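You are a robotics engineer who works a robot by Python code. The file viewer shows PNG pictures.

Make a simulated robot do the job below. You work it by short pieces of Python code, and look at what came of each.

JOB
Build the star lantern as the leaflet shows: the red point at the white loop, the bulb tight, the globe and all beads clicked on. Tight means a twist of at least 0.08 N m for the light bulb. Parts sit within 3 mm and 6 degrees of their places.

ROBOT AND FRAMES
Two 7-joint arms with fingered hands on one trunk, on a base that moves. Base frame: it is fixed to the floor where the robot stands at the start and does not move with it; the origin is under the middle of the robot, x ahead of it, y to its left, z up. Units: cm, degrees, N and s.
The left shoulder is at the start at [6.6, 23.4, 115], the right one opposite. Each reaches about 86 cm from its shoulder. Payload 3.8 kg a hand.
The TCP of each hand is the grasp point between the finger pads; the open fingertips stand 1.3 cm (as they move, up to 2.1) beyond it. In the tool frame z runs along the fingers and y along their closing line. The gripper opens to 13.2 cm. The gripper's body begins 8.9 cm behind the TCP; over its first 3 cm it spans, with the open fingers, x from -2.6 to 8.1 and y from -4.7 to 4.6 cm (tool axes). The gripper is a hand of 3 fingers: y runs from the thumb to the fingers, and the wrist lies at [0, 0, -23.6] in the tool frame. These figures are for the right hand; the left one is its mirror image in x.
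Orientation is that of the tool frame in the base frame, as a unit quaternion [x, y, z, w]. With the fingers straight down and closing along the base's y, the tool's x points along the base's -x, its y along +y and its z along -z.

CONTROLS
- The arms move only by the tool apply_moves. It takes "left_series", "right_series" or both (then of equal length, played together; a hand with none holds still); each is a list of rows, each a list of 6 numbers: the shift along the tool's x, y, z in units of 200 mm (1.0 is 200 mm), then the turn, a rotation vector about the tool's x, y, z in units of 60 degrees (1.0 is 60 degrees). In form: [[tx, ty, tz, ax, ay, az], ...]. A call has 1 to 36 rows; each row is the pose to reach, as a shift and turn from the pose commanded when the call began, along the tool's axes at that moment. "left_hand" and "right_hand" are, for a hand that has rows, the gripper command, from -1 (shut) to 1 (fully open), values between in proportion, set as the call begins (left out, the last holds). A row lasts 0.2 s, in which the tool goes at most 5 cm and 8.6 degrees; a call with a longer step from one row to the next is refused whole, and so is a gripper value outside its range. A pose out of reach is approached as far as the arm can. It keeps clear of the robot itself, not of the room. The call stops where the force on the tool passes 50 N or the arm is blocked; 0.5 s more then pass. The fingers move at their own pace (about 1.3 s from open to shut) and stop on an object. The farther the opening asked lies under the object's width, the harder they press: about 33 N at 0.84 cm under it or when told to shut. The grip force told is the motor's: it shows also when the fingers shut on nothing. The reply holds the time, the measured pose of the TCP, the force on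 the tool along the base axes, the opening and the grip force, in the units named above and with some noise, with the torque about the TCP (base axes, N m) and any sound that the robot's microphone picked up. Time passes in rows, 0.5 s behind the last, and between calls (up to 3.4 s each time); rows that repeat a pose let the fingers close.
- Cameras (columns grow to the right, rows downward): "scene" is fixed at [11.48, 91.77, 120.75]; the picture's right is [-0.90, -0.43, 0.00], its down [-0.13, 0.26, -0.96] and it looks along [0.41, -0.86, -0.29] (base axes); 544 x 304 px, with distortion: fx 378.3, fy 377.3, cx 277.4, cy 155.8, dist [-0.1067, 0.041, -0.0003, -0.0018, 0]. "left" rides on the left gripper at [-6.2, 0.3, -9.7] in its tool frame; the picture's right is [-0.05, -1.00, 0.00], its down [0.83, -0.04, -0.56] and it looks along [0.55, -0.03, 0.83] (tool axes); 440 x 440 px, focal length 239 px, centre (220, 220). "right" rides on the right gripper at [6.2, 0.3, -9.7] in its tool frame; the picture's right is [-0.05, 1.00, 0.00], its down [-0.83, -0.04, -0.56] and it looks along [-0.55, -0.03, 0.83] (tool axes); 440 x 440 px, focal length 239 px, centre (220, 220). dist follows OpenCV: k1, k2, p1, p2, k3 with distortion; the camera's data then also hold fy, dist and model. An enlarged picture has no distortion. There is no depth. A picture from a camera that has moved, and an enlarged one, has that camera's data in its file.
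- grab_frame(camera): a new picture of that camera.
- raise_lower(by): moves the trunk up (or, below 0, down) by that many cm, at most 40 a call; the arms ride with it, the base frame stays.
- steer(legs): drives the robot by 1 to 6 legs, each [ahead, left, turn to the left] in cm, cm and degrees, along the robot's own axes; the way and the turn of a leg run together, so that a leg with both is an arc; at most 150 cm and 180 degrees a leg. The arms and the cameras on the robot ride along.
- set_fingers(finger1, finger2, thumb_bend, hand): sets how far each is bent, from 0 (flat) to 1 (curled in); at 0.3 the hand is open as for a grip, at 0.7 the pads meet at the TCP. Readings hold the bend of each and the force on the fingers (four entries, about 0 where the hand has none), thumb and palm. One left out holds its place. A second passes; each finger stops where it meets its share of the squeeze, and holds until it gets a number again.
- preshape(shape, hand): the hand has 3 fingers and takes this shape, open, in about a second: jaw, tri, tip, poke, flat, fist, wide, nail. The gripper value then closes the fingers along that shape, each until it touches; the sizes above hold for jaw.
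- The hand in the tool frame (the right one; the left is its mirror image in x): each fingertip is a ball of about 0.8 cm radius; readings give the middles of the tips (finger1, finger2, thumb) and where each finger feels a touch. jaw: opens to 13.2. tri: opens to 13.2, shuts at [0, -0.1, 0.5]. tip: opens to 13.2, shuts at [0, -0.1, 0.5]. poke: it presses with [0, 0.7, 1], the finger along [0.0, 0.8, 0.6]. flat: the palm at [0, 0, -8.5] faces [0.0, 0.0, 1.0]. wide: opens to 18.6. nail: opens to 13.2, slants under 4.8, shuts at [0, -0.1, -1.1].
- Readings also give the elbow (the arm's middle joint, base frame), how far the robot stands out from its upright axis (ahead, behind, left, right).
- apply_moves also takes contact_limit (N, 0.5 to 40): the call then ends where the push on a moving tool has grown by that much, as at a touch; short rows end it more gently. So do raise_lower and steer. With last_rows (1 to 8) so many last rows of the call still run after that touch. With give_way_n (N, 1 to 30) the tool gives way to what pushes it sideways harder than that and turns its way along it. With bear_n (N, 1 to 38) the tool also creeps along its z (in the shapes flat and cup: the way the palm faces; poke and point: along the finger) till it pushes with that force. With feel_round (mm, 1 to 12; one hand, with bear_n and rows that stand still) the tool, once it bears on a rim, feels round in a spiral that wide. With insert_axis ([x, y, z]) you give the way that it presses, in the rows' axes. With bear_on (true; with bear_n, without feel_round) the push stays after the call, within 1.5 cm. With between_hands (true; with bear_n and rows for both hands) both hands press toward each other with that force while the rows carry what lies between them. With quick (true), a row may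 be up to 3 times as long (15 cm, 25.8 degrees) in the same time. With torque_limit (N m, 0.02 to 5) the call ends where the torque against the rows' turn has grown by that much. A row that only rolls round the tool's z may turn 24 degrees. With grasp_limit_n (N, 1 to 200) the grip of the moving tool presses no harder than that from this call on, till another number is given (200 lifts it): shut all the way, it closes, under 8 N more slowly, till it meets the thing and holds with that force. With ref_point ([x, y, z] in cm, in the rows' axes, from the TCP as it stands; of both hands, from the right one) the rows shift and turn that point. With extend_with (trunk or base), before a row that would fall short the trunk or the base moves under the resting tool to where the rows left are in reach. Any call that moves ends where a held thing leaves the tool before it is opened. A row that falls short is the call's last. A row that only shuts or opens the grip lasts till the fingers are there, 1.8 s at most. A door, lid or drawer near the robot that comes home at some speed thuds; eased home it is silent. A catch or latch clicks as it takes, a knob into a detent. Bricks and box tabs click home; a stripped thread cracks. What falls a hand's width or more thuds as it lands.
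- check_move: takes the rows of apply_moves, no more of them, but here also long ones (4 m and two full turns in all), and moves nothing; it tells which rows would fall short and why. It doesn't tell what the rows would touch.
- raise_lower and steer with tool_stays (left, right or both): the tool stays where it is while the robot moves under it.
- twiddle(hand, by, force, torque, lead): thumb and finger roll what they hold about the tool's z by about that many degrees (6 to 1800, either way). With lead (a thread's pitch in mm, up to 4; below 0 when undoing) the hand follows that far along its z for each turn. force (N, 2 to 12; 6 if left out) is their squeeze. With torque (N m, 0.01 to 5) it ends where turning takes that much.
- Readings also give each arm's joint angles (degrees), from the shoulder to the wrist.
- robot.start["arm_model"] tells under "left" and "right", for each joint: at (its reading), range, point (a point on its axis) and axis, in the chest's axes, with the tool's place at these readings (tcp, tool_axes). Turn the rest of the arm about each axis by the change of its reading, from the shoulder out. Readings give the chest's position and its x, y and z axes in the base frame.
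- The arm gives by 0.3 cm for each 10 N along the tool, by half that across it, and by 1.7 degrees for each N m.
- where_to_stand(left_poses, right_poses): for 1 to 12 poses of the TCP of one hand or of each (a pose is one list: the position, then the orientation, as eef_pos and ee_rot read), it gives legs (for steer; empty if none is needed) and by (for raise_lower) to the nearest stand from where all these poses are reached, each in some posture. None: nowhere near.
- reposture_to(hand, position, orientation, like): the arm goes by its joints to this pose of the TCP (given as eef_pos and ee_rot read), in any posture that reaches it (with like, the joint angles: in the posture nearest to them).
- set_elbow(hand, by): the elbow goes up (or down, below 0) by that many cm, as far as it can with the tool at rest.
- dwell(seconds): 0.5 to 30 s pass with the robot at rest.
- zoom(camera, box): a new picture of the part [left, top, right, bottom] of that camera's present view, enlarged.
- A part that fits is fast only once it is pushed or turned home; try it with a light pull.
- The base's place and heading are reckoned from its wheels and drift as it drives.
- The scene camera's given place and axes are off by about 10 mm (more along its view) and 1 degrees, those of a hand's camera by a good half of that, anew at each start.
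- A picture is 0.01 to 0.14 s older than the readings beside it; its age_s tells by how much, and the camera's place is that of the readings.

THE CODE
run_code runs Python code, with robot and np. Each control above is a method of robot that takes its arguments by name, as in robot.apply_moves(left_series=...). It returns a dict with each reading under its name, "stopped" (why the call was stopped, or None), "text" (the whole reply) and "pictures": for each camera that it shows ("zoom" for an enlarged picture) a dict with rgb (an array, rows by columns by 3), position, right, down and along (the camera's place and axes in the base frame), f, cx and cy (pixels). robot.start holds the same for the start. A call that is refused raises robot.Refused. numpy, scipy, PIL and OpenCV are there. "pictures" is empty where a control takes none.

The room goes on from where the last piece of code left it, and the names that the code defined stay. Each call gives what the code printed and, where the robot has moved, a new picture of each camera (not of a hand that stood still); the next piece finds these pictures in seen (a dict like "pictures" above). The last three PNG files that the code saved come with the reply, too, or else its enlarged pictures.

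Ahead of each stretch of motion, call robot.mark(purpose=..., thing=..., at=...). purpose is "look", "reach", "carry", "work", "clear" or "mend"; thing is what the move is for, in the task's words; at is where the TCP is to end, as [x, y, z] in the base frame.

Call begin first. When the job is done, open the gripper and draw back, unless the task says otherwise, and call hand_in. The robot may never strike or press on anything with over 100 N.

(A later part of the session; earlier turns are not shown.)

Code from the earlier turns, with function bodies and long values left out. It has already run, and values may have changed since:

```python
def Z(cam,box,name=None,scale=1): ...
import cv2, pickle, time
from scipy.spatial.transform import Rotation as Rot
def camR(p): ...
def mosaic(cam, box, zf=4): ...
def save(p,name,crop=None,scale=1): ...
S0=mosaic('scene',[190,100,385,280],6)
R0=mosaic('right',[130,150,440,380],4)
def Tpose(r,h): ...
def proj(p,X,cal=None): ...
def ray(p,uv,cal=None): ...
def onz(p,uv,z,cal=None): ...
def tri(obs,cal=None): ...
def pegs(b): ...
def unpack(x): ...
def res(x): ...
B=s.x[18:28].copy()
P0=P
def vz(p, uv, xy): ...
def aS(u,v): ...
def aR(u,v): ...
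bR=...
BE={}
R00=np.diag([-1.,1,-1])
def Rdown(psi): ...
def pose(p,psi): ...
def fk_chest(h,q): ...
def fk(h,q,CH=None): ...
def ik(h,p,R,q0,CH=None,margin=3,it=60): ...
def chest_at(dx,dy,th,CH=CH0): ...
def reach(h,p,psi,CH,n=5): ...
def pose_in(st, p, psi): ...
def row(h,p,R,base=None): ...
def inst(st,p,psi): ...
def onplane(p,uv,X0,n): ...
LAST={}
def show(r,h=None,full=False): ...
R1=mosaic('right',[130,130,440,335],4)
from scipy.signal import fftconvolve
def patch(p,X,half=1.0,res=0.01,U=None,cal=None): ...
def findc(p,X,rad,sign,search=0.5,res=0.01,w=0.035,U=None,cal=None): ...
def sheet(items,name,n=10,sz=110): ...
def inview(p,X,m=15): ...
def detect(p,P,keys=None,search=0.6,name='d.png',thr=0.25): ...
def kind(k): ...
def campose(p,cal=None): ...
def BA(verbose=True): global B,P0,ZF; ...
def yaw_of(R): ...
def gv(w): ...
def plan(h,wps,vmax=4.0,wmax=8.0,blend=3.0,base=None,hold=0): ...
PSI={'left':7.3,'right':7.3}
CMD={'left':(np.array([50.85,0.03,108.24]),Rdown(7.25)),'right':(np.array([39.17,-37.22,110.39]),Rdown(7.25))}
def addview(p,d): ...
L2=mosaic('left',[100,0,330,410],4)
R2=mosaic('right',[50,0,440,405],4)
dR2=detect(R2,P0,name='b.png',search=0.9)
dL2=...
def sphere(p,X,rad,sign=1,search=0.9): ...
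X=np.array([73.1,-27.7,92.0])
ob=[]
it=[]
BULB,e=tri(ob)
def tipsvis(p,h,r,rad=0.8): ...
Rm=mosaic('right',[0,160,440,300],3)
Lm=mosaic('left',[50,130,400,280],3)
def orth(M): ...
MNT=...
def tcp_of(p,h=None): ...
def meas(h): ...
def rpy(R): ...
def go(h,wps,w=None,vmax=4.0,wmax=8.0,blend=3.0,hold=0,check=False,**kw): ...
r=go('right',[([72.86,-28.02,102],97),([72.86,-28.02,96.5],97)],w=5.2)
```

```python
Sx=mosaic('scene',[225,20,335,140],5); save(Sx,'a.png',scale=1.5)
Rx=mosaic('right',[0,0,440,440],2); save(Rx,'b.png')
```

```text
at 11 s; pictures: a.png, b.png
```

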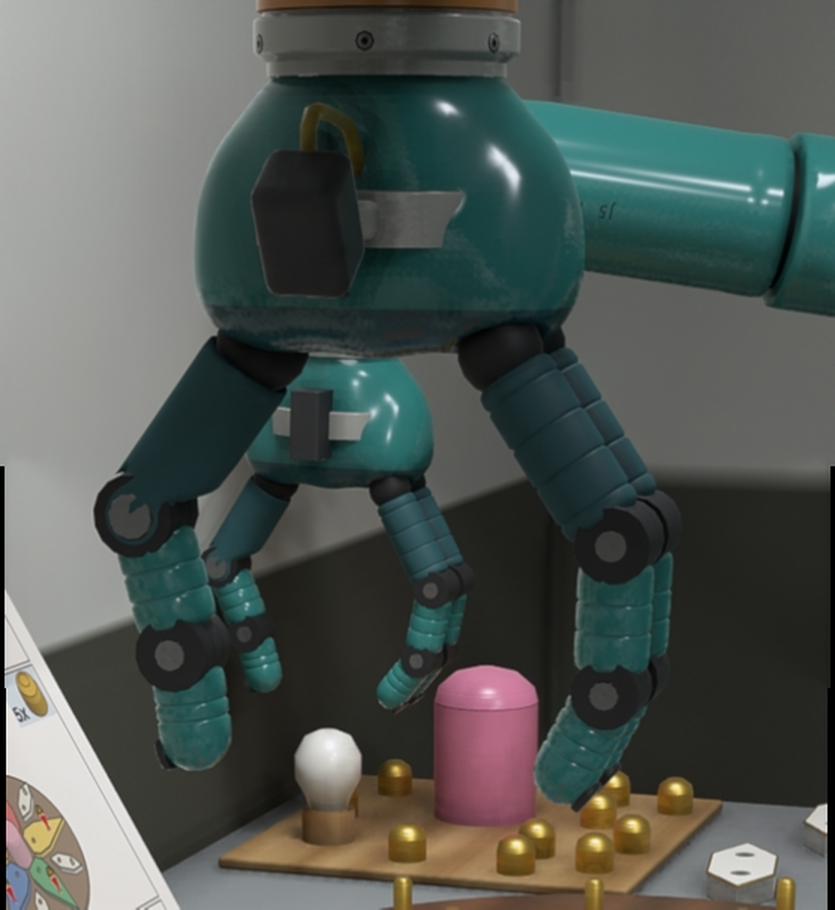

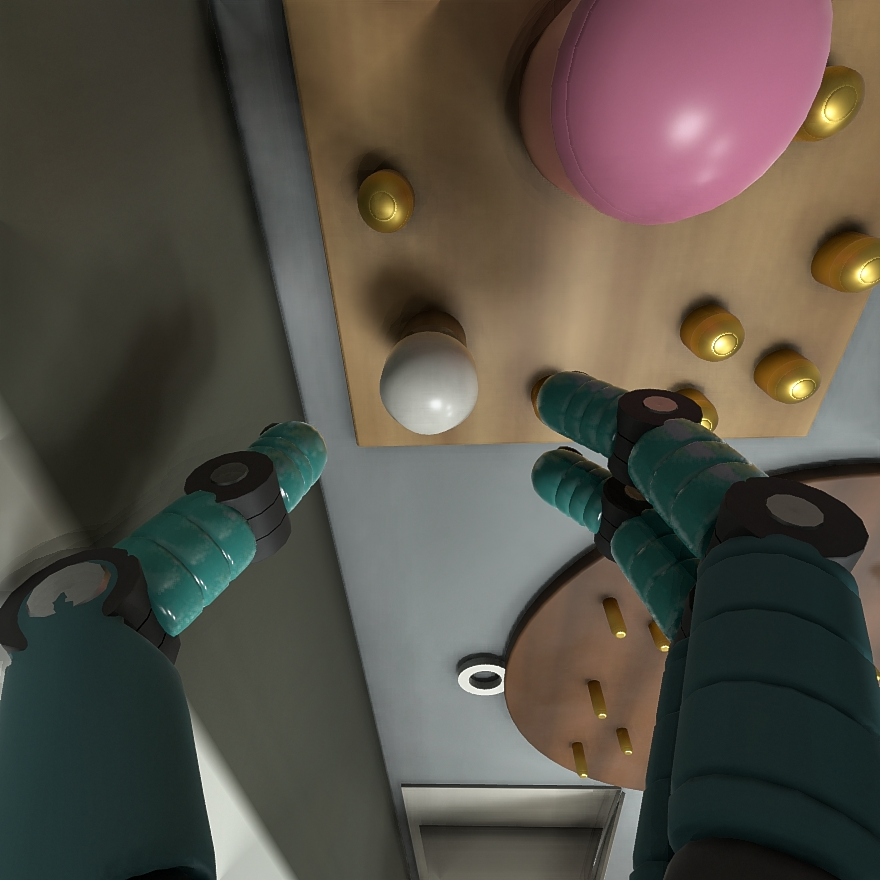

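```python
print('wall',onz(Rx,[(215,0),(305,440),(400,790)],87.7))
robot.mark(purpose='mend',thing='the light bulb',at=[72.86,-28.02,96.3])
go('right',[([71.8,-28.1,96.6],90),([72.0,-28.1,96.5],45),([72.86,-28.02,96.3],7)],check=True)
r=go('right',[([71.8,-28.1,96.6],90),([72.0,-28.1,96.5],45),([72.86,-28.02,96.3],7)],contact_limit=6)
```

```text
wall [[ 80.002 -37.834  87.7  ]
 [ 78.596 -22.585  87.7  ]
 [ 73.088  14.259  87.7  ]]
13 every row is in reach
right fingertips at the last pose, as now bent (base frame): [[71.2, -24.7, 95.8], [73.6, -24.4, 95.8], [73.3, -31.5, 95.9]]
t=14.1 stop=None right pos=[ 73.02 -28.06  96.29] rpy=[-0.1  0.1  6.7] F=[0.5, 0.2, -0.5] T=[0.0, -0.01, 0.01] open=5.23 grip=0.1 q=[97.9, 59.4, -61.8, 59.9, -92.3, 98.3, 112.7]
    {"right joints allow a turn about the tool's z of": [60.0, -280.0]}
    camTCP [ 72.833 -28.146  96.405] [-0.05  0.05  6.74] minus cmd [-0.027 -0.126  0.105] tips [[1.22, 3.27, 0.49], [-1.18, 3.29, 0.57], [0.04, -3.64, 0.41]] [0.0, 0.1, 0.0, 0.1, 0.0, 0.0]
at 14 s; pictures: scene, right
```

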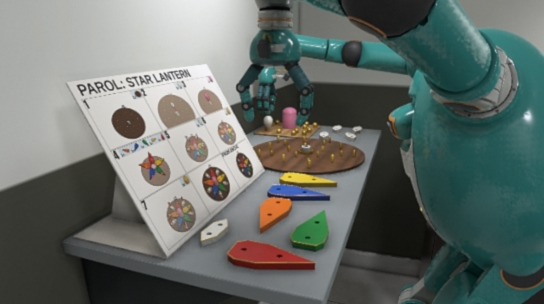

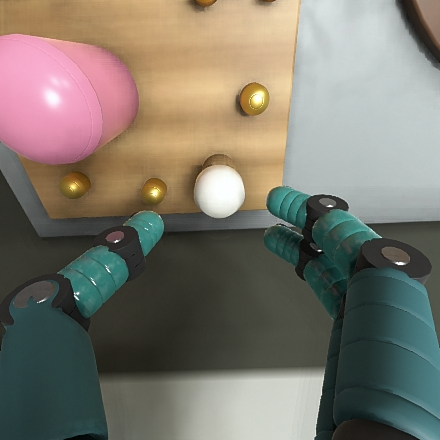

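```python
R3=mosaic('right',[0,0,330,240],4); save(R3,'b.png')
ob=[];it=[]
for p in (S0,R0,R1,R2,Rx,R3):
    uv,sc,Xn,vis=sphere(p,BULB,1.58,search=0.5); ob.append((p,uv)); it.append((f'{sc:.2f}',vis))
sheet(it,'a.png',3,300); print(tri(ob)); print(tri(ob[3:]))
for p,uv in ob[3:]: print(onz(p,uv,92.27))
```

```text
(array([ 72.84 , -28.116,  92.13 ]), [0.068, 0.076, 0.124, 0.071, 0.219, 0.215])
(array([ 72.97 , -28.008,  91.539]), [0.069, 0.015, 0.07])
[[ 72.712 -28.21   92.27 ]]
[[ 72.971 -28.379  92.27 ]]
[[ 72.544 -28.061  92.27 ]]
at 14 s; pictures: b.png, a.png
```

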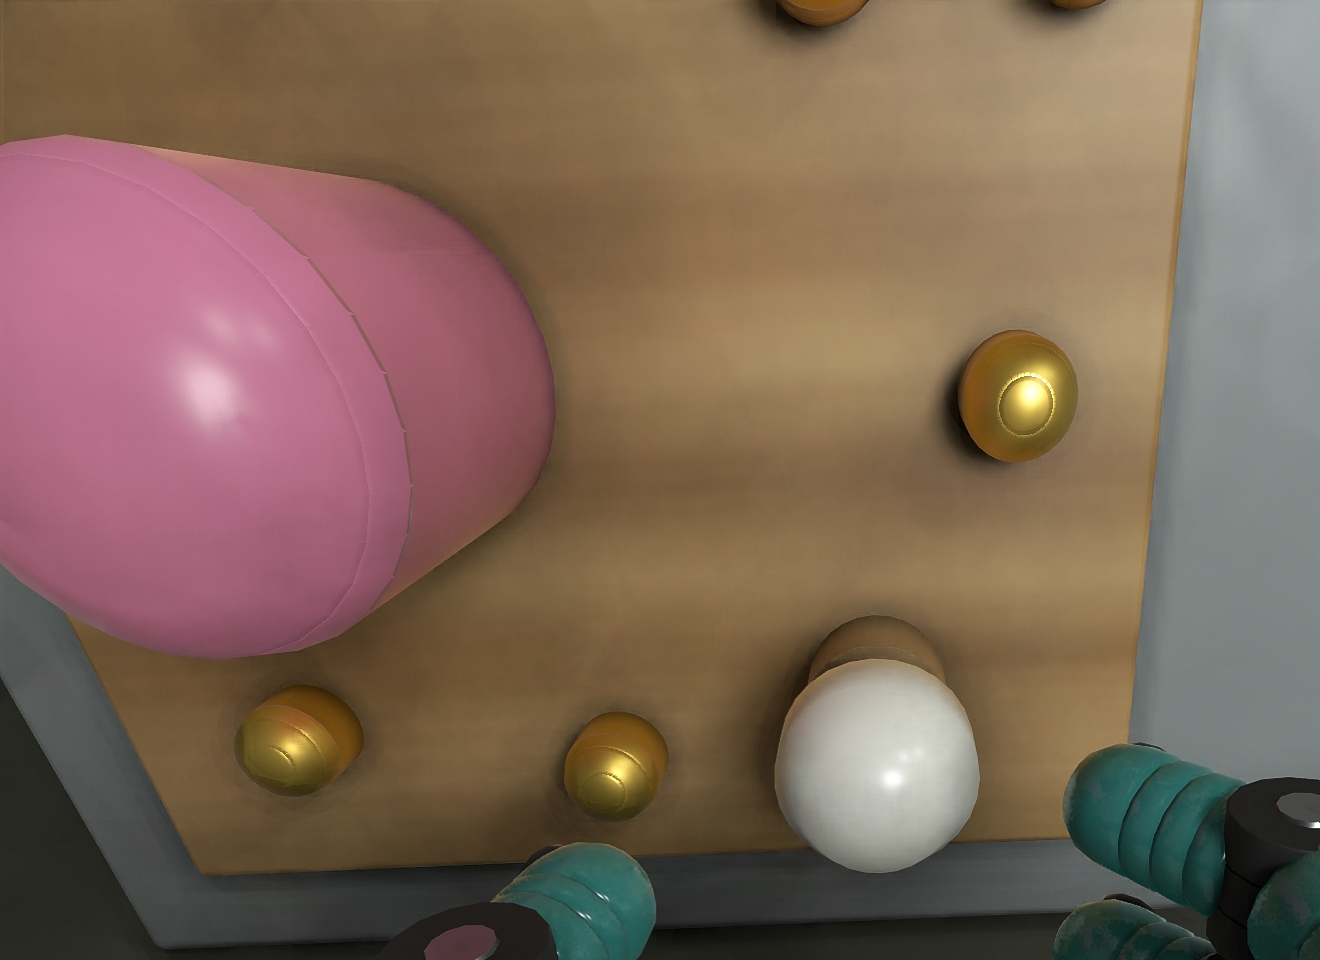

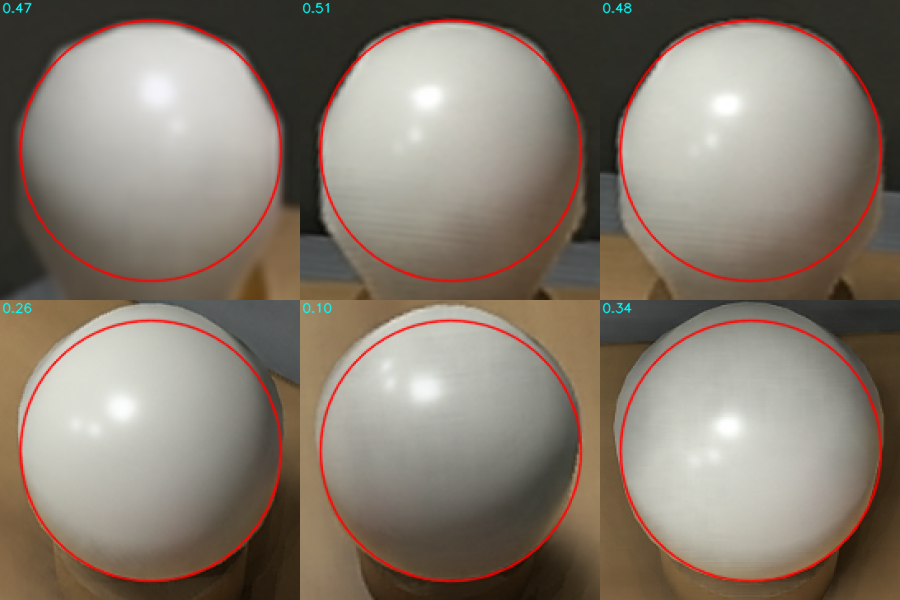

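```python
def grip(h,w,limit=None,n=1,**kw):
    a={h+'_series':[[0,0,0,0,0,0]]*n,h+'_hand':gv(w)}; a.update(kw)
    if limit: a['grasp_limit_n']=limit
    r=robot.apply_moves(**a); show(r,h); M=meas(h)
    print('    camTCP',M[0],rpy(M[1]).round(2),'tips',r[h+'_fingertips'],r[h+'_finger forces']); return r
robot.mark(purpose='reach',thing='the light bulb',at=[72.9,-27.95,92.75])
r=go('right',[([72.9,-27.95,92.75],7)],contact_limit=5)
if not r['stopped']: r=grip('right',0,limit=10); print(r['text'])
```

```text
t=15.9 stop=None right pos=[ 72.94 -27.81  92.67] rpy=[-0.2  0.1  6.8] F=[-0.1, 0.3, -0.4] T=[0.01, -0.03, -0.02] open=5.23 grip=0.0 q=[94.5, 58.7, -62.3, 60.8, -93.1, 94.6, 113.1]
    {"right joints allow a turn about the tool's z of": [60.0, -280.0]}
    camTCP [ 72.918 -27.975  92.578] [-0.16  0.02  6.93] minus cmd [ 0.018 -0.025 -0.172] tips [[1.22, 3.27, 0.49], [-1.18, 3.29, 0.57], [0.04, -3.64, 0.41]] [0.0, 0.1, 0.0, 0.0, 0.0, 0.0]
t=17.4 stop=None right pos=[ 72.95 -27.81  92.72] rpy=[-0.1  0.1  6.8] F=[0.1, 0.4, 0.5] T=[0.01, 0.02, 0.02] open=2.64 grip=7.1 q=[94.5, 58.8, -62.3, 60.9, -93.1, 94.6, 113.1]
    {"right joints allow a turn about the tool's z of": [60.0, -280.0]}
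    camTCP [ 72.924 -27.98   92.633] [-0.13 -0.02  6.92] tips [[1.17, 2.1, 0.54], [-1.18, 1.99, 0.52], [-0.02, -2.25, 0.39]] [2.3, 2.1, 0.1, 0.0, 4.3, 0.1]
t: 17.4
left_eef_pos: [41.62, 30.25, 106.87]
left_ee_rot: [0.765, -0.644, 0.0, -0.002]
left_contact_force: [0.3, -0.9, 0.1]
left_mean force: [-0.11, 0.03, -0.06]
left_torque: [0.01, -0.04, 0.02]
left_opening: 7.85
left_grasp_force: 0.0
left_shape: jaw
left_bend: [0.46, 0.46, 0.47]
left_finger forces: [0.0, 0.0, 0.0, 0.0, 0.0, 0.0]
left_fingertips: [[-1.21, 4.74, 0.47], [1.2, 4.62, 0.52], [0.0, -4.86, 0.34]]
left_joint angles: [115.8, 94.6, -71.7, 120.3, -64.9, 98.0, 56.6]
left_elbow: [19.56, 49.88, 125.22]
right_eef_pos: [72.95, -27.81, 92.72]
right_ee_rot: [-0.059, 0.998, -0.001, -0.001]
right_contact_force: [0.1, 0.4, 0.5]
right_mean force: [0.0, -0.12, 0.29]
right_torque: [0.01, 0.02, 0.02]
right_opening: 2.64
right_grasp_force: 7.1
right_shape: tip
right_bend: [0.62, 0.63, 0.62]
right_finger forces: [2.3, 2.1, 0.1, 0.0, 4.3, 0.1]
right_fingertips: [[1.17, 2.1, 0.54], [-1.18, 1.99, 0.52], [-0.02, -2.25, 0.39]]
right_touch: [[0.9, 1.46, 0.54], [-0.75, 1.45, 0.57], [0.05, -1.59, 0.43]]
right_joint angles: [94.5, 58.8, -62.3, 60.9, -93.1, 94.6, 113.1]
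right_elbow: [45.51, -40.16, 114.12]
right joints allow a turn about the tool's z of: [60.0, -280.0]
trunk travel left (down, up): [-42.9, 5.2]
robot x, y, heading: [7.16, -3.41, 7.2]
stands out: [67.1, 28.0, 58.6, 47.7]
chest position: [9.06, -3.26, 113.4]
chest axes: [[0.9371, 0.1196, -0.3278], [-0.1266, 0.992, 0.0], [0.3252, 0.0415, 0.9447]]
at 17 s; pictures: scene, right
```

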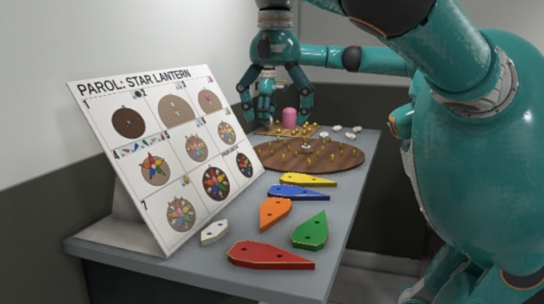

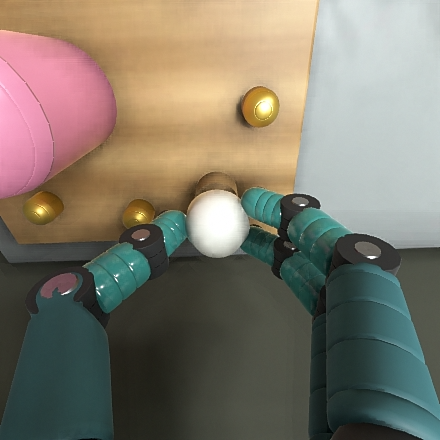

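```python
Rg=mosaic('right',[165,160,275,270],4); save(Rg,'a.png')
robot.mark(purpose='carry',thing='the light bulb',at=[50.03,-7.01,95.0])
W=[([72.9,-27.95,98.5],7),([50.03,-7.01,98.5],105),([50.03,-7.01,96.3],105)]
go('right',W,check=True,blend=2.5)
r=go('right',W,blend=2.5)
```

```text
16 every row is in reach
right fingertips at the last pose, as now bent (base frame): [[48.3, -8.7, 95.8], [47.8, -6.4, 95.8], [52.2, -6.5, 95.9]]
t=21.1 stop=None right pos=[50.14 -7.02 96.39] rpy=[  0.   -0.3 105. ] F=[-0.1, -0.1, -0.1] T=[0.02, -0.01, -0.02] open=2.59 grip=6.7 q=[98.5, 52.3, -59.7, 113.4, -85.4, 99.5, 75.2]
    {"right joints allow a turn about the tool's z of": [100.0, -240.0]}
    camTCP [50.018 -7.11  96.247] [  0.11  -0.16 105.08] minus cmd [-0.012 -0.1   -0.053] tips [[1.17, 2.1, 0.54], [-1.18, 1.99, 0.52], [0.01, -2.06, 0.34]] [3.2, 3.0, 0.0, 0.1, 5.9, 0.1]
at 21 s; pictures: scene, right, a.png
```

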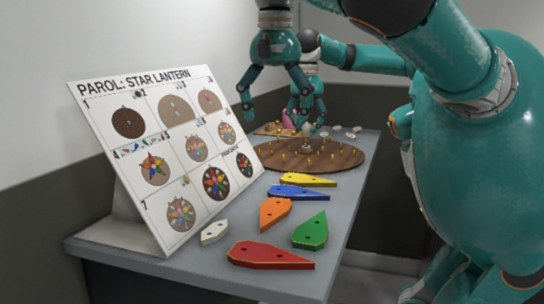

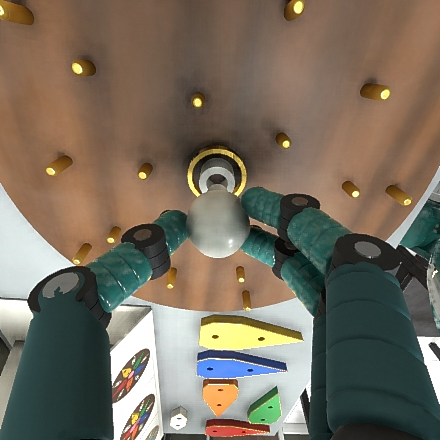

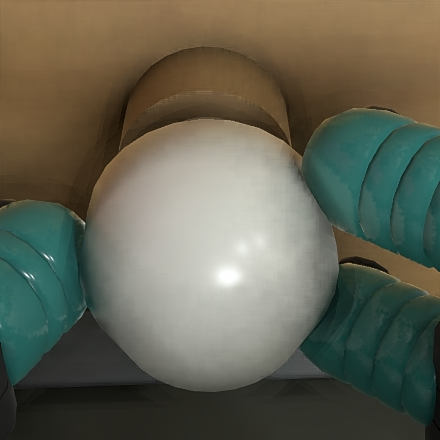

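```python
R4=mosaic('right',[0,0,440,410],3)
dR4=detect(R4,P0,name='c.png',search=0.6)
for k in dR4: print(k,(onz(R4,dR4[k],P0[k][2])[0]-P0[k])[:2],end='; ')
Rb=mosaic('right',[180,140,253,265],6); save(Rb,'a.png',scale=1.4)
Sb=mosaic('scene',[265,108,355,158],6); save(Sb,'b.png',scale=2.4)
```

```text
0i [-0.03 -0.02]; 0o [-0.03 -0.01]; 1i [-0.04 -0.02]; 1o [0.43 0.41]; 2o [-0.06 -0.02]; 3i [-0.05 -0.04]; 3o [-0.06 -0.03]; 4i [0.54 0.24]; 5i [ 0.   -0.03]; 5o [ 0.01 -0.02]; 6i [-0.03 -0.01]; 6o [ 0.   -0.01]; 7i [-0.02 -0.02]; 8i [-0.01 -0.02]; 9i [-0.02 -0.02]; sock [-0.01 -0.07]; Yi [-0.04 -0.  ]; Yo [-0.04 -0.01]; Bi [-0.04  0.01]; Bo [-0.05  0.01]; Oi [-0.05  0.04];
at 21 s; pictures: c.png, a.png, b.png
```

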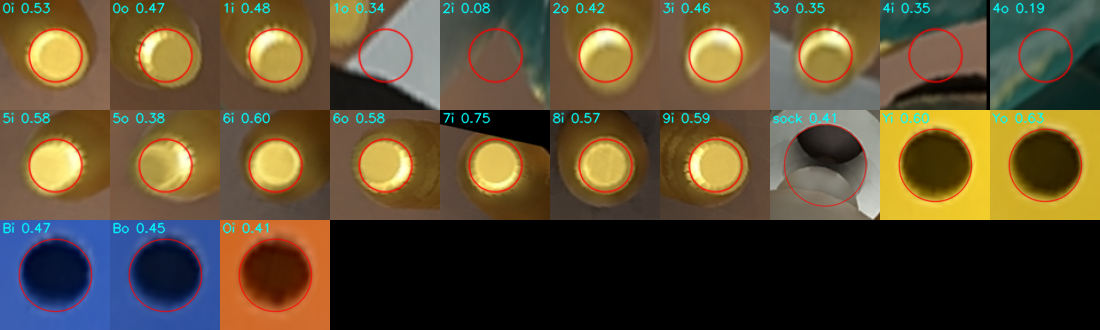

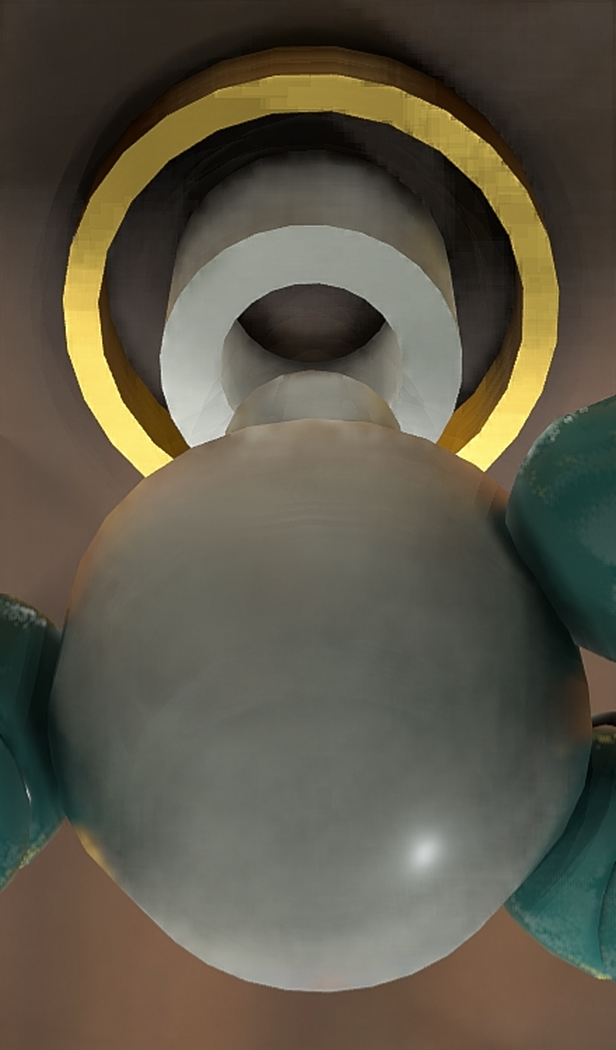

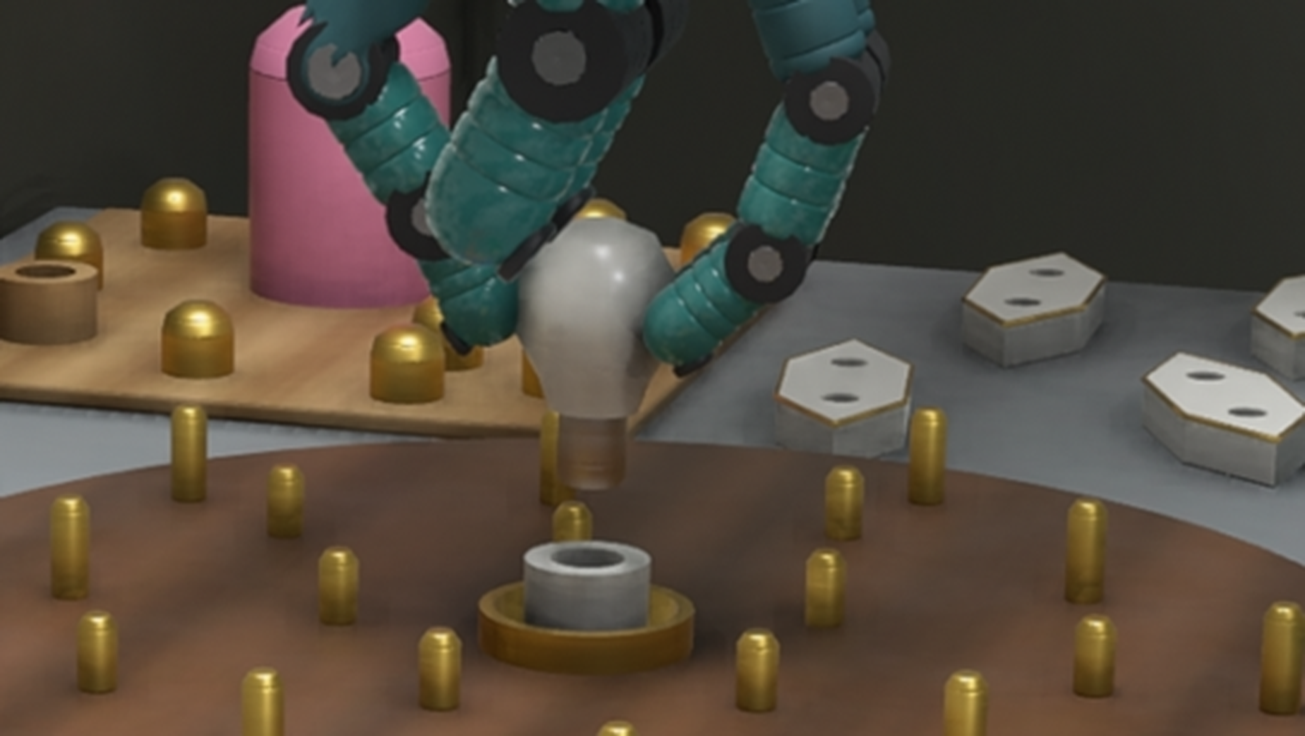

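```python
for k in ('1o','4i','sock','4o','2i'): dR4.pop(k,None)
addview(R4,dR4); BA()
def same(p,q): p['id']=q['id']
same(Rb,R4)
zb=vz(Sb,(591/2.4,483/2.4),(50.0,-7.05)); print('bottom z',zb,'neck',vz(Sb,(592/2.4,412/2.4),(50.0,-7.05)),'top',vz(Sb,(600/2.4,219/2.4),(50.0,-7.05)),'sock',vz(Sb,(587/2.4,557/2.4),B[:2]))
def circ(P):
    P=np.array(P)[:,:2]; A=np.c_[2*P,np.ones(len(P))]; s=np.linalg.lstsq(A,(P**2).sum(1),rcond=None)[0]; return s[:2],np.sqrt(s[2]+s[:2]@s[:2])
e=onz(Rb,np.array([(228,428),(240,405),(265,383),(290,373),(314,370),(340,373),(368,385),(392,410),(400,428)])/1.4,zb+0.15); print('base',circ(e))
e=onz(Rb,np.array([(221,365),(232,328),(265,295),(312,283),(360,297),(390,328),(402,368)])/1.4,B[9]); print('hole',circ(e))
print(tri([(Sb,(591/2.4,483/2.4)),(Rb,(314/1.4,440/1.4))]))
print('scene base/head/sock',onplane(Sb,np.array([(591,470),(598,300),(587,557)])/2.4,np.array([0,-7.03,0]),np.array([0,1.,0])))
uv,sc,Xn,vis=sphere(Rb,np.array([50,-7.1,95.7]),1.65,sign=1,search=0.3); print(onz(Rb,np.array([(322,706)])/1.4,95.55))
```

```text
rms 0.47
left [ 0.543 -0.042 -0.313] [-0.431 -0.278  0.189] sd [0.08  0.188 0.277] [0.069 0.086 0.102]
right [ 0.097 -0.687 -0.196] [ 0.619  0.405 -0.067] sd [0.071 0.196 0.271] [0.053 0.088 0.101]
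scene [-0.442  0.472  2.016] [0.019 0.252 0.124] sd [0.241 0.317 0.236] [0.031 0.121 0.065]
drift [-0.126  0.188  0.004] B [50.03  -7.012  6.791 90.122 90.715  5.21  11.021 10.223 13.826 90.482] zf 88.88 sd [0.049 0.053 0.11 ] 0.328
v1 [ 0.002 -0.05  -0.044] [ 0.019  0.01  -0.01 ] | v2 [-0.005  0.06   0.004] [ 0.06  -0.002  0.127] | v3 [-0.017  0.016 -0.004] [-0.028  0.03  -0.037] | v4 [ 0.017 -0.02  -0.06 ] [-0.039 -0.001 -0.03 ] | v5 [-0.015  0.014  0.07 ] [0.034 0.012 0.04 ] | v6 [ 0.007 -0.024  0.03 ] [ 0.017 -0.019 -0.01 ] | v7 [0.009 0.009 0.008] [-0.027  0.008 -0.018] | 
bottom z 92.03420427052188 neck 93.49194862424307 top 97.39856091986732 sock 90.50799205541634
base (array([50.032, -7.133]), np.float64(0.6753151787059293))
hole (array([50.04 , -7.034]), np.float64(0.7458399389046912))
(array([50.025, -7.149, 92.008]), [0.014, 0.014])
scene base/head/sock [[49.971 -7.03  92.31 ]
 [49.903 -7.03  95.782]
 [50.014 -7.03  90.505]]
[[49.974 -7.114 95.55 ]]
at 21 s; pictures: none, as the robot has not moved
```

```python
r=go('right',[([50.04,-6.92,95.3],105),([50.04,-6.92,93.5],105)],vmax=0.3,blend=0.3,contact_limit=2.5)
Sb=mosaic('scene',[265,108,355,158],6); save(Sb,'b.png',scale=2.4)
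```

```text
t=23.7 stop=stopped in row 10 (right hand): the force on the tool changed by as much as was asked; the commanded pose now lies on the row's line, as far along as the tool got right pos=[50.05 -6.9  94.17] rpy=[  0.   -0.3 105. ] F=[-0.1, 0.5, 1.2] T=[-0.01, 0.04, -0.03] open=2.58 grip=9.0 q=[96.3, 51.8, -61.0, 113.9, -88.1, 97.8, 75.2]
    {"right joints allow a turn about the tool's z of": [90.0, -240.0], 'stopped in row 10 (right hand)': "the force on the tool changed by as much as was asked; the commanded pose now lies on the row's line, as far along as the tool got"}
    camTCP [50.028 -7.111 94.116] [  0.11  -0.24 104.85] minus cmd [-0.012 -0.191  0.616] tips [[1.14, 2.03, 0.48], [-1.16, 1.89, 0.47], [0.01, -2.06, 0.34]] [4.4, 3.9, 0.0, 0.0, 7.7, 0.0]
at 24 s; pictures: scene, right, b.png
```

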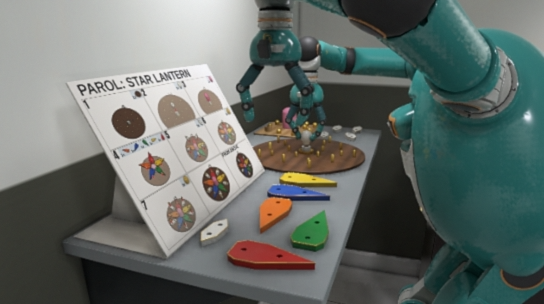

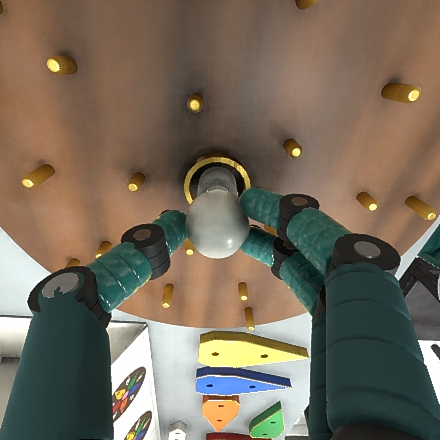

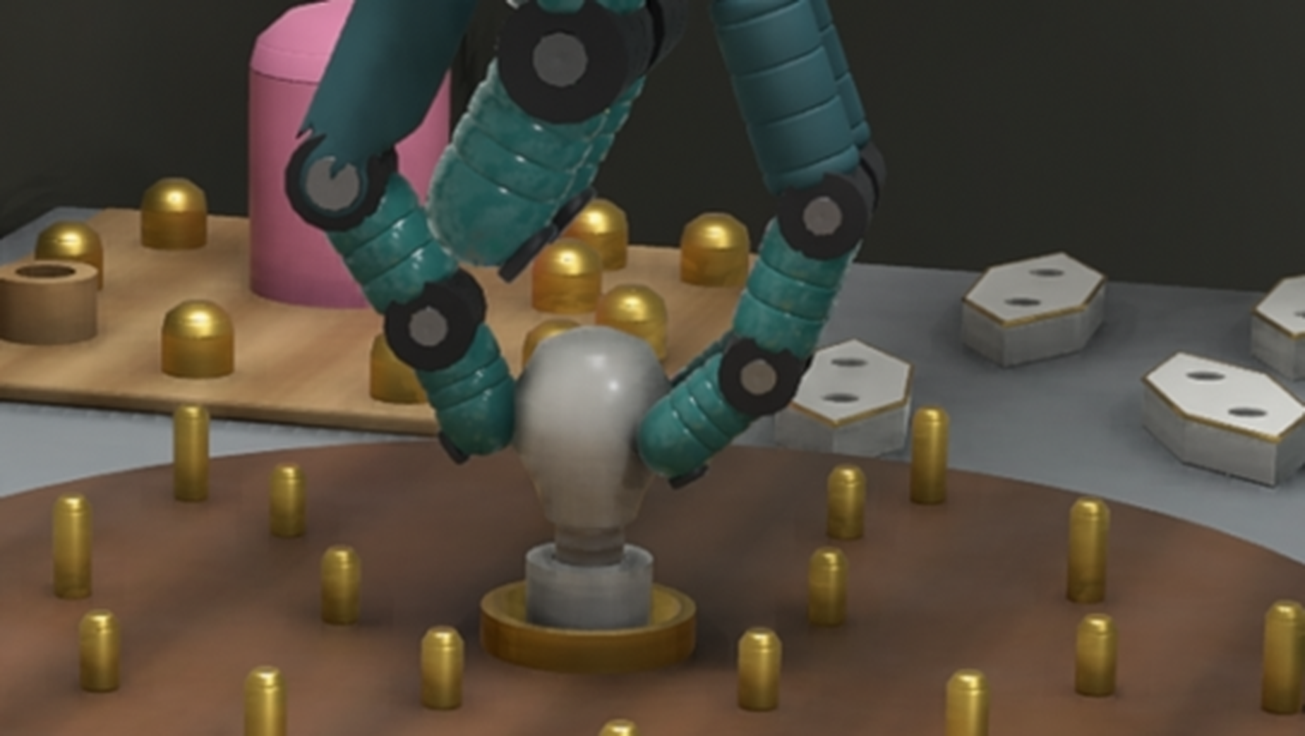

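```python
def bulbtop():
    Sb=mosaic('scene',[265,108,355,158],6); save(Sb,'b.png',scale=2.4); return Sb
print('top',vz(Sb,(595/2.4,326/2.4),(50.0,-7.05)),'neck',vz(Sb,(590/2.4,521/2.4),(50.0,-7.05)))
robot.mark(purpose='work',thing='the light bulb',at=[50.03,-7.05,93.5])
r=robot.twiddle(hand='right',by=360,force=8,torque=0.13,lead=2.8); show(r,'right'); print(r['text'])
M=meas('right'); print(M[0],rpy(M[1]))
Sb=bulbtop()
```

```text
top 95.24292107865907 neck 91.24904464539223
t=50.2 stop=None right pos=[50.1  -7.06 93.77] rpy=[  0.    0.  104.9] F=[0.1, -1.0, -0.1] T=[-0.02, 0.01, -0.03] open=3.55 grip=0.1 q=[92.2, 49.8, -55.8, 114.4, -90.9, 102.1, 75.6]
    {'fingers rolled': 360.0, 'strokes': 3}
t: 50.2
left_eef_pos: [41.62, 30.25, 106.88]
left_ee_rot: [0.765, -0.644, 0.0, -0.002]
left_contact_force: [-0.5, -0.8, -0.7]
left_mean force: [-0.19, -0.09, -0.25]
left_torque: [0.02, -0.05, 0.01]
left_opening: 7.85
left_grasp_force: 0.0
left_shape: jaw
left_bend: [0.46, 0.46, 0.47]
left_finger forces: [0.0, 0.0, 0.1, 0.2, 0.0, 0.0]
left_fingertips: [[-1.21, 4.74, 0.47], [1.2, 4.62, 0.52], [0.0, -4.86, 0.34]]
left_joint angles: [116.0, 94.7, -71.6, 120.3, -64.8, 98.2, 56.7]
left_elbow: [19.46, 50.18, 125.62]
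right_eef_pos: [50.1, -7.06, 93.77]
right_ee_rot: [0.793, -0.61, 0.0, 0.0]
right_contact_force: [0.1, -1.0, -0.1]
right_mean force: [0.08, -0.06, 0.02]
right_torque: [-0.02, 0.01, -0.03]
right_opening: 3.55
right_grasp_force: 0.1
right_shape: tip
right_bend: [0.59, 0.59, 0.59]
right_finger forces: [0.1, 0.0, 0.1, 0.1, 0.0, 0.0]
right_fingertips: [[1.19, 2.52, 0.62], [-1.21, 2.59, 0.49], [0.0, -2.67, 0.44]]
right_joint angles: [92.2, 49.8, -55.8, 114.4, -90.9, 102.1, 75.6]
right_elbow: [47.24, -36.28, 111.02]
trunk travel left (down, up): [-43.0, 5.2]
robot x, y, heading: [7.16, -3.41, 7.2]
stands out: [49.0, 28.0, 58.6, 44.1]
chest position: [9.16, -3.3, 113.27]
chest axes: [[0.9361, 0.1195, -0.3307], [-0.1266, 0.992, 0.0], [0.328, 0.0419, 0.9437]]
fingers rolled: 360.0
strokes: 3
[49.992 -7.131 93.776] [ -0.105   0.04  104.978]
at 50 s; pictures: scene, right, b.png
```

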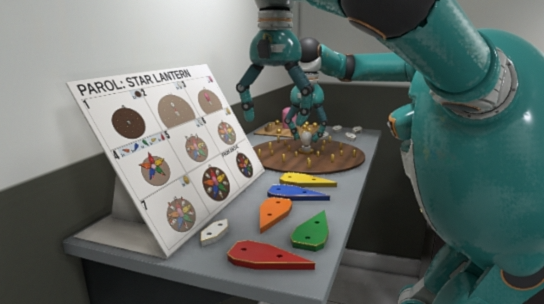

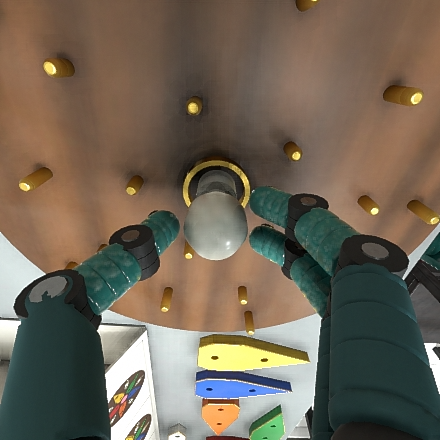

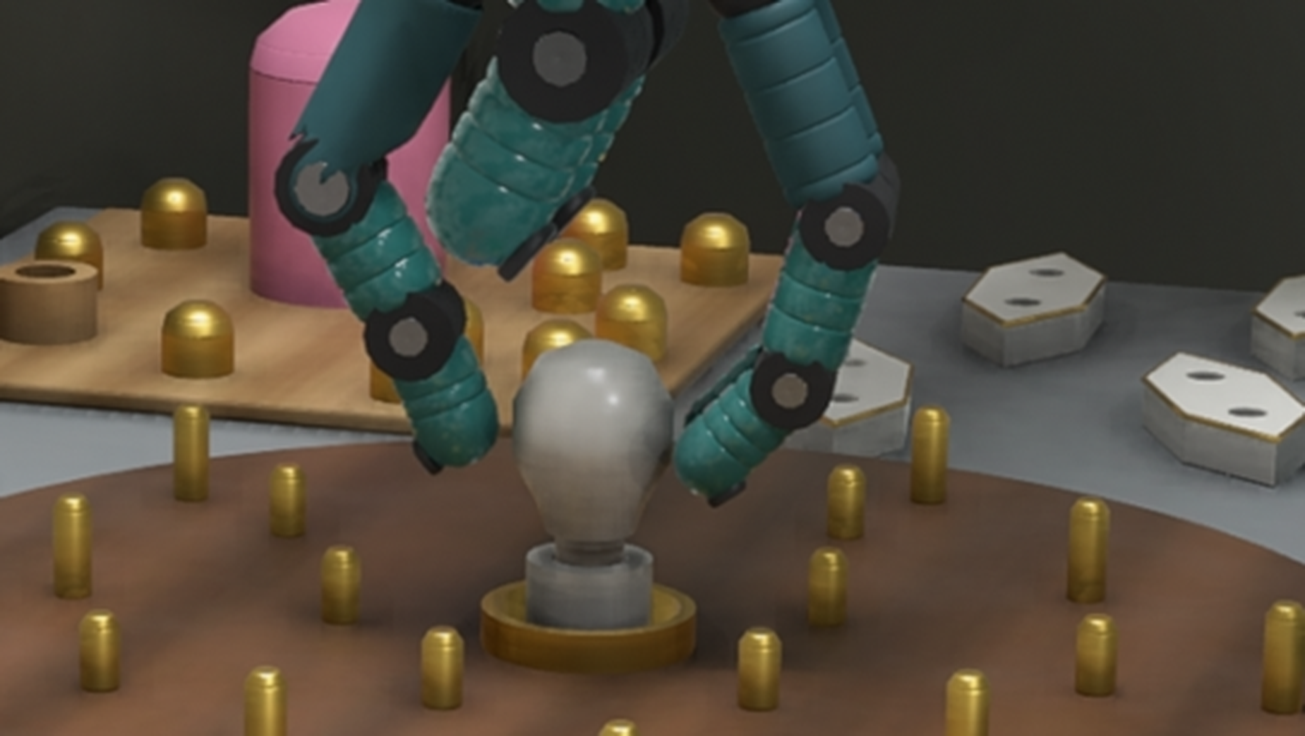

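```python
r=robot.twiddle(hand='right',by=900,force=8,torque=0.13,lead=2.8); show(r,'right'); print(r['text'][-700:])
M=meas('right'); print(M[0],rpy(M[1]))
Sb=bulbtop()
```

```text
t=105.9 stop=the twist at the wrist rose to the torque asked for right pos=[50.02 -7.12 93.13] rpy=[ -0.4   0.6 136.1] F=[-0.1, -0.3, -1.2] T=[-0.01, 0.0, 0.0] open=3.51 grip=0.1 q=[90.3, 48.8, -54.5, 114.7, -93.0, 103.5, 44.5]
    {'fingers rolled': 748.0, 'strokes': 6}
.16]
right_torque: [-0.01, 0.0, 0.0]
right_opening: 3.51
right_grasp_force: 0.1
right_shape: tip
right_bend: [0.6, 0.6, 0.6]
right_finger forces: [0.1, 0.1, 0.0, 0.0, 0.0, 0.1]
right_fingertips: [[1.21, 2.48, 0.47], [-1.22, 2.5, 0.48], [-0.01, -2.57, 0.34]]
right_joint angles: [90.3, 48.8, -54.5, 114.7, -93.0, 103.5, 44.5]
right_elbow: [47.11, -35.76, 110.38]
trunk travel left (down, up): [-42.9, 5.2]
robot x, y, heading: [7.16, -3.41, 7.2]
stands out: [48.1, 28.0, 58.6, 44.0]
chest position: [9.16, -3.3, 113.27]
chest axes: [[0.9361, 0.1195, -0.3307], [-0.1266, 0.992, 0.0], [0.328, 0.0419, 0.9437]]
fingers rolled: 748.0
strokes: 6
stopped: the twist at the wrist rose to the torque asked for
[50.109 -7.142 93.184] [ -0.321   0.722 135.966]
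at 106 s; pictures: scene, right, b.png
```

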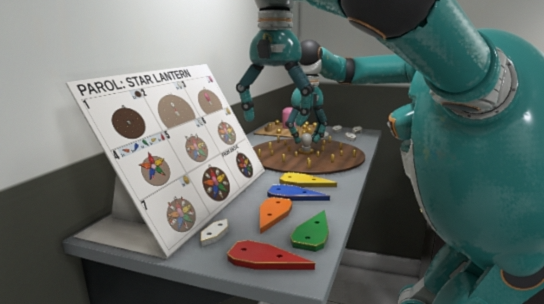

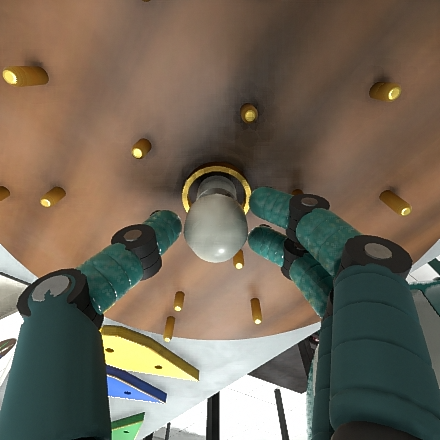

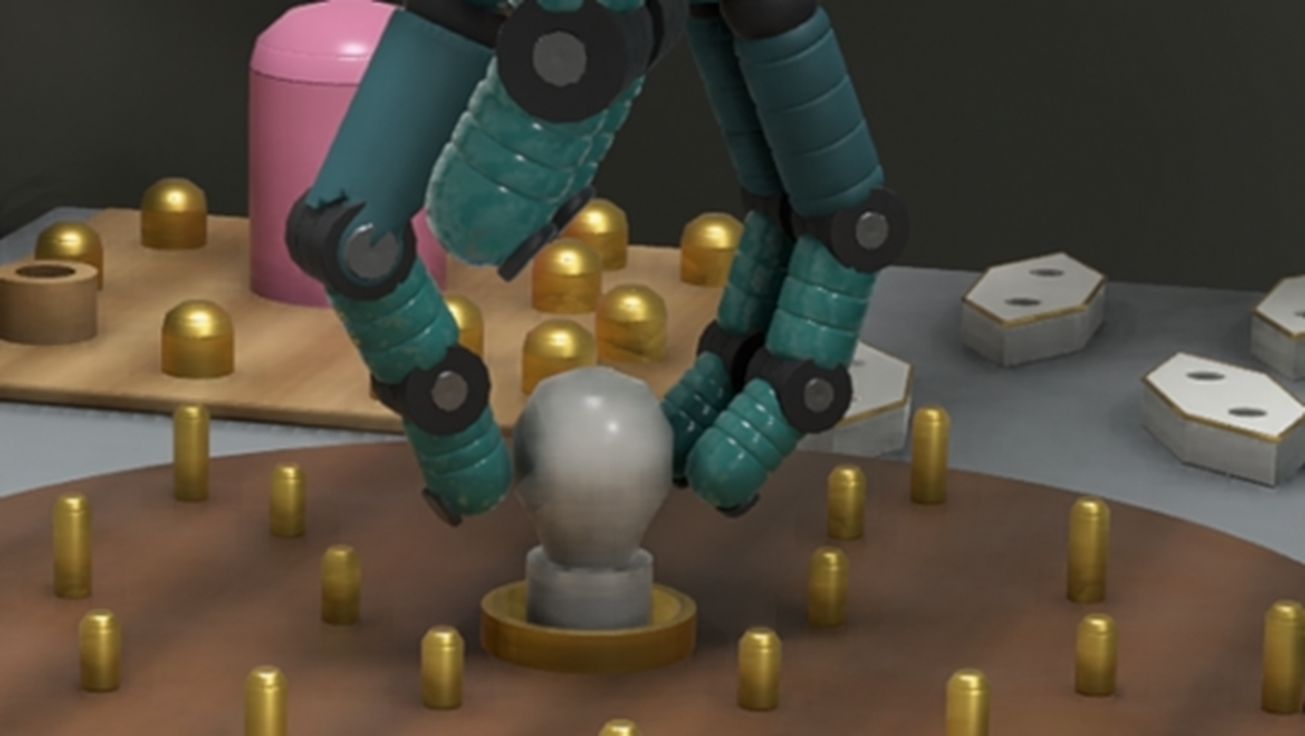

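```python
ZT=tri([(R3,(203,874)),(R1,(202,749)),(R0,(308,791))]); print('tray corner',ZT)
ZT2=tri([(R2,(715/.8,573/.8)),(R1,(610,444)),(R0,(636,529))]); print(ZT2)
zt=ZT[0][2]
print('globe bottom',circ(onz(R3,[(385,181),(440,200),(490,240),(530,300),(552,370),(555,410),(545,465),(515,510)],zt)))
print('globe bottom',circ(onz(R1,[(274,618),(285,602),(305,592),(327,589),(350,593),(370,605),(380,620)],zt)))
for z in (93.6,93.9,94.2):
    print(z,circ(onz(R3,[(255,210),(307,260),(352,316),(385,372),(405,432),(412,487),(407,535),(392,578)],z)))
print('scene',vz(S0,(600,49),(68,-36.3)),vz(S0,(600,83),(67.2,-33.9)),vz(S0,(600,176),(67.2,-33.9)),onplane(S0,[(559,120),(642,120)],np.array([68,-36.3,0]),np.array([0.4,-0.917,0])))
# bead top rings
BE0=dict(BE)
def beadring(p,X,search=0.5):
    im,g=patch(p,X,search+0.6,0.01); I=im.astype(float).sum(2)/3; I=I-cv2.GaussianBlur(I,(0,0),4); I=np.abs(I)
    best=None
    gg=np.arange(-55,56)*0.01; rr=np.hypot(*np.meshgrid(gg,gg))
    K=np.exp(-(rr-RB)**2/(2*0.015**2)); K/=K.sum(); S=fftconvolve(np.sqrt(I),K,'same'); S[np.hypot(*np.meshgrid(g,g))>search]=0
    j,i=np.unravel_index(S.argmax(),S.shape); Xn=X+[g[i],g[j],0]; vis=im.copy(); cv2.circle(vis,(int(i),int(j)),int(RB*100),(255,0,0),1,cv2.LINE_AA)
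    return proj(p,Xn)[0],S.max(),Xn,vis
RB=0.42
it=[]
for k in BE0:
    X=onz(R0,aR(*bR[k]),89.0)[0]; X[2]=89.75; ob=[]
    for p in (R1,R2,R3):
        if inview(p,X,40):
            uv,sc,Xn,vis=beadring(p,X); it.append((f'{k} {sc:.1f}',vis)); ob.append((p,uv))
    if len(ob)>1: print(k,*tri(ob))
sheet(it,'a.png',8,150)
```

```text
tray corner (array([ 78.221, -42.417,  88.282]), [0.019, 0.041, 0.035])
(array([ 56.272, -25.043,  88.13 ]), [0.008, 0.01, 0.015])
globe bottom (array([ 68.042, -36.29 ]), np.float64(2.6248349184113517))
globe bottom (array([ 68.229, -36.279]), np.float64(2.6009413271895623))
93.6 (array([ 68.203, -36.655]), np.float64(2.709424529813296))
93.9 (array([ 68.148, -36.458]), np.float64(2.6435148351832907))
94.2 (array([ 68.093, -36.26 ]), np.float64(2.5776051405497573))
scene 95.9015021408207 94.23690714472423 88.40334897099541 [[ 70.559 -35.184  91.402]
 [ 65.789 -37.265  91.437]]
c [ 62.204 -36.505  89.276] [0.06, 0.06]
d [ 58.726 -32.277  89.326] [0.026, 0.026]
e [ 58.907 -27.823  89.29 ] [0.018, 0.018]
f [ 62.572 -29.357  89.262] [0.045, 0.045]
g [ 62.127 -25.79   89.264] [0.055, 0.055]
h [ 67.795 -26.     89.355] [0.048, 0.147, 0.108]
j [ 74.812 -39.451  89.46 ] [0.038, 0.038]
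i [ 74.839 -32.894  89.635] [0.352, 0.146, 0.241]
at 106 s; pictures: a.png
```

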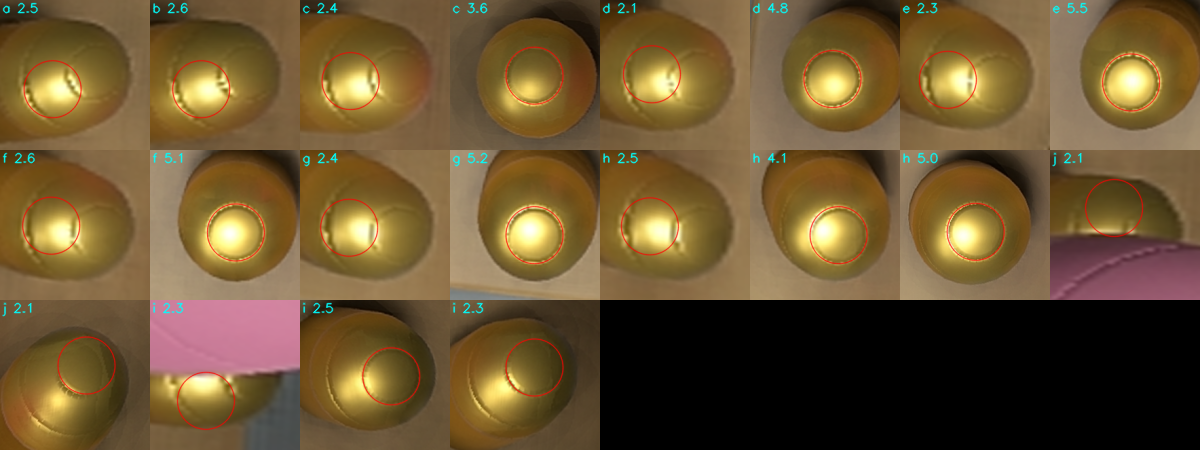

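```python
def resync(h):
    CMD[h]=meas(h); y=yaw_of(CMD[h][1]); PSI[h]=y+360*round((PSI[h]-y)/360)
resync('right'); print(PSI)
robot.mark(purpose='reach',thing='the globe',at=[68.1,-36.25,93.5])
W=[([50.1,-7.1,99.5],136),([68.1,-36.25,99.5],136),([68.1,-36.25,93.5],136)]
go('right',W,check=True,blend=2.5)
r=go('right',W,w=7.6,blend=2.5)
```

```text
{'left': np.float64(100.0), 'right': np.float64(135.96625640050092)}
13 every row is in reach
right fingertips at the last pose, as now bent (base frame): [[67.3, -38.7, 93.0], [65.6, -37.1, 93.0], [70.0, -34.2, 93.1]]
t=108.9 stop=None right pos=[ 68.18 -36.12  93.57] rpy=[ -0.1  -0.  136.1] F=[-0.2, 0.1, 0.1] T=[0.02, 0.01, 0.03] open=7.5 grip=0.1 q=[89.0, 75.2, -60.6, 75.8, -87.9, 93.3, -17.4]
    {"right joints allow a turn about the tool's z of": [190.0, -150.0]}
    camTCP [ 68.177 -36.293  93.42 ] [ -0.12   0.01 135.98] minus cmd [ 0.077 -0.043 -0.08 ] tips [[1.22, 4.59, 0.46], [-1.24, 4.57, 0.52], [0.0, -4.68, 0.43]] [0.0, 0.0, 0.1, 0.1, 0.1, 0.1]
at 109 s; pictures: scene, right
```

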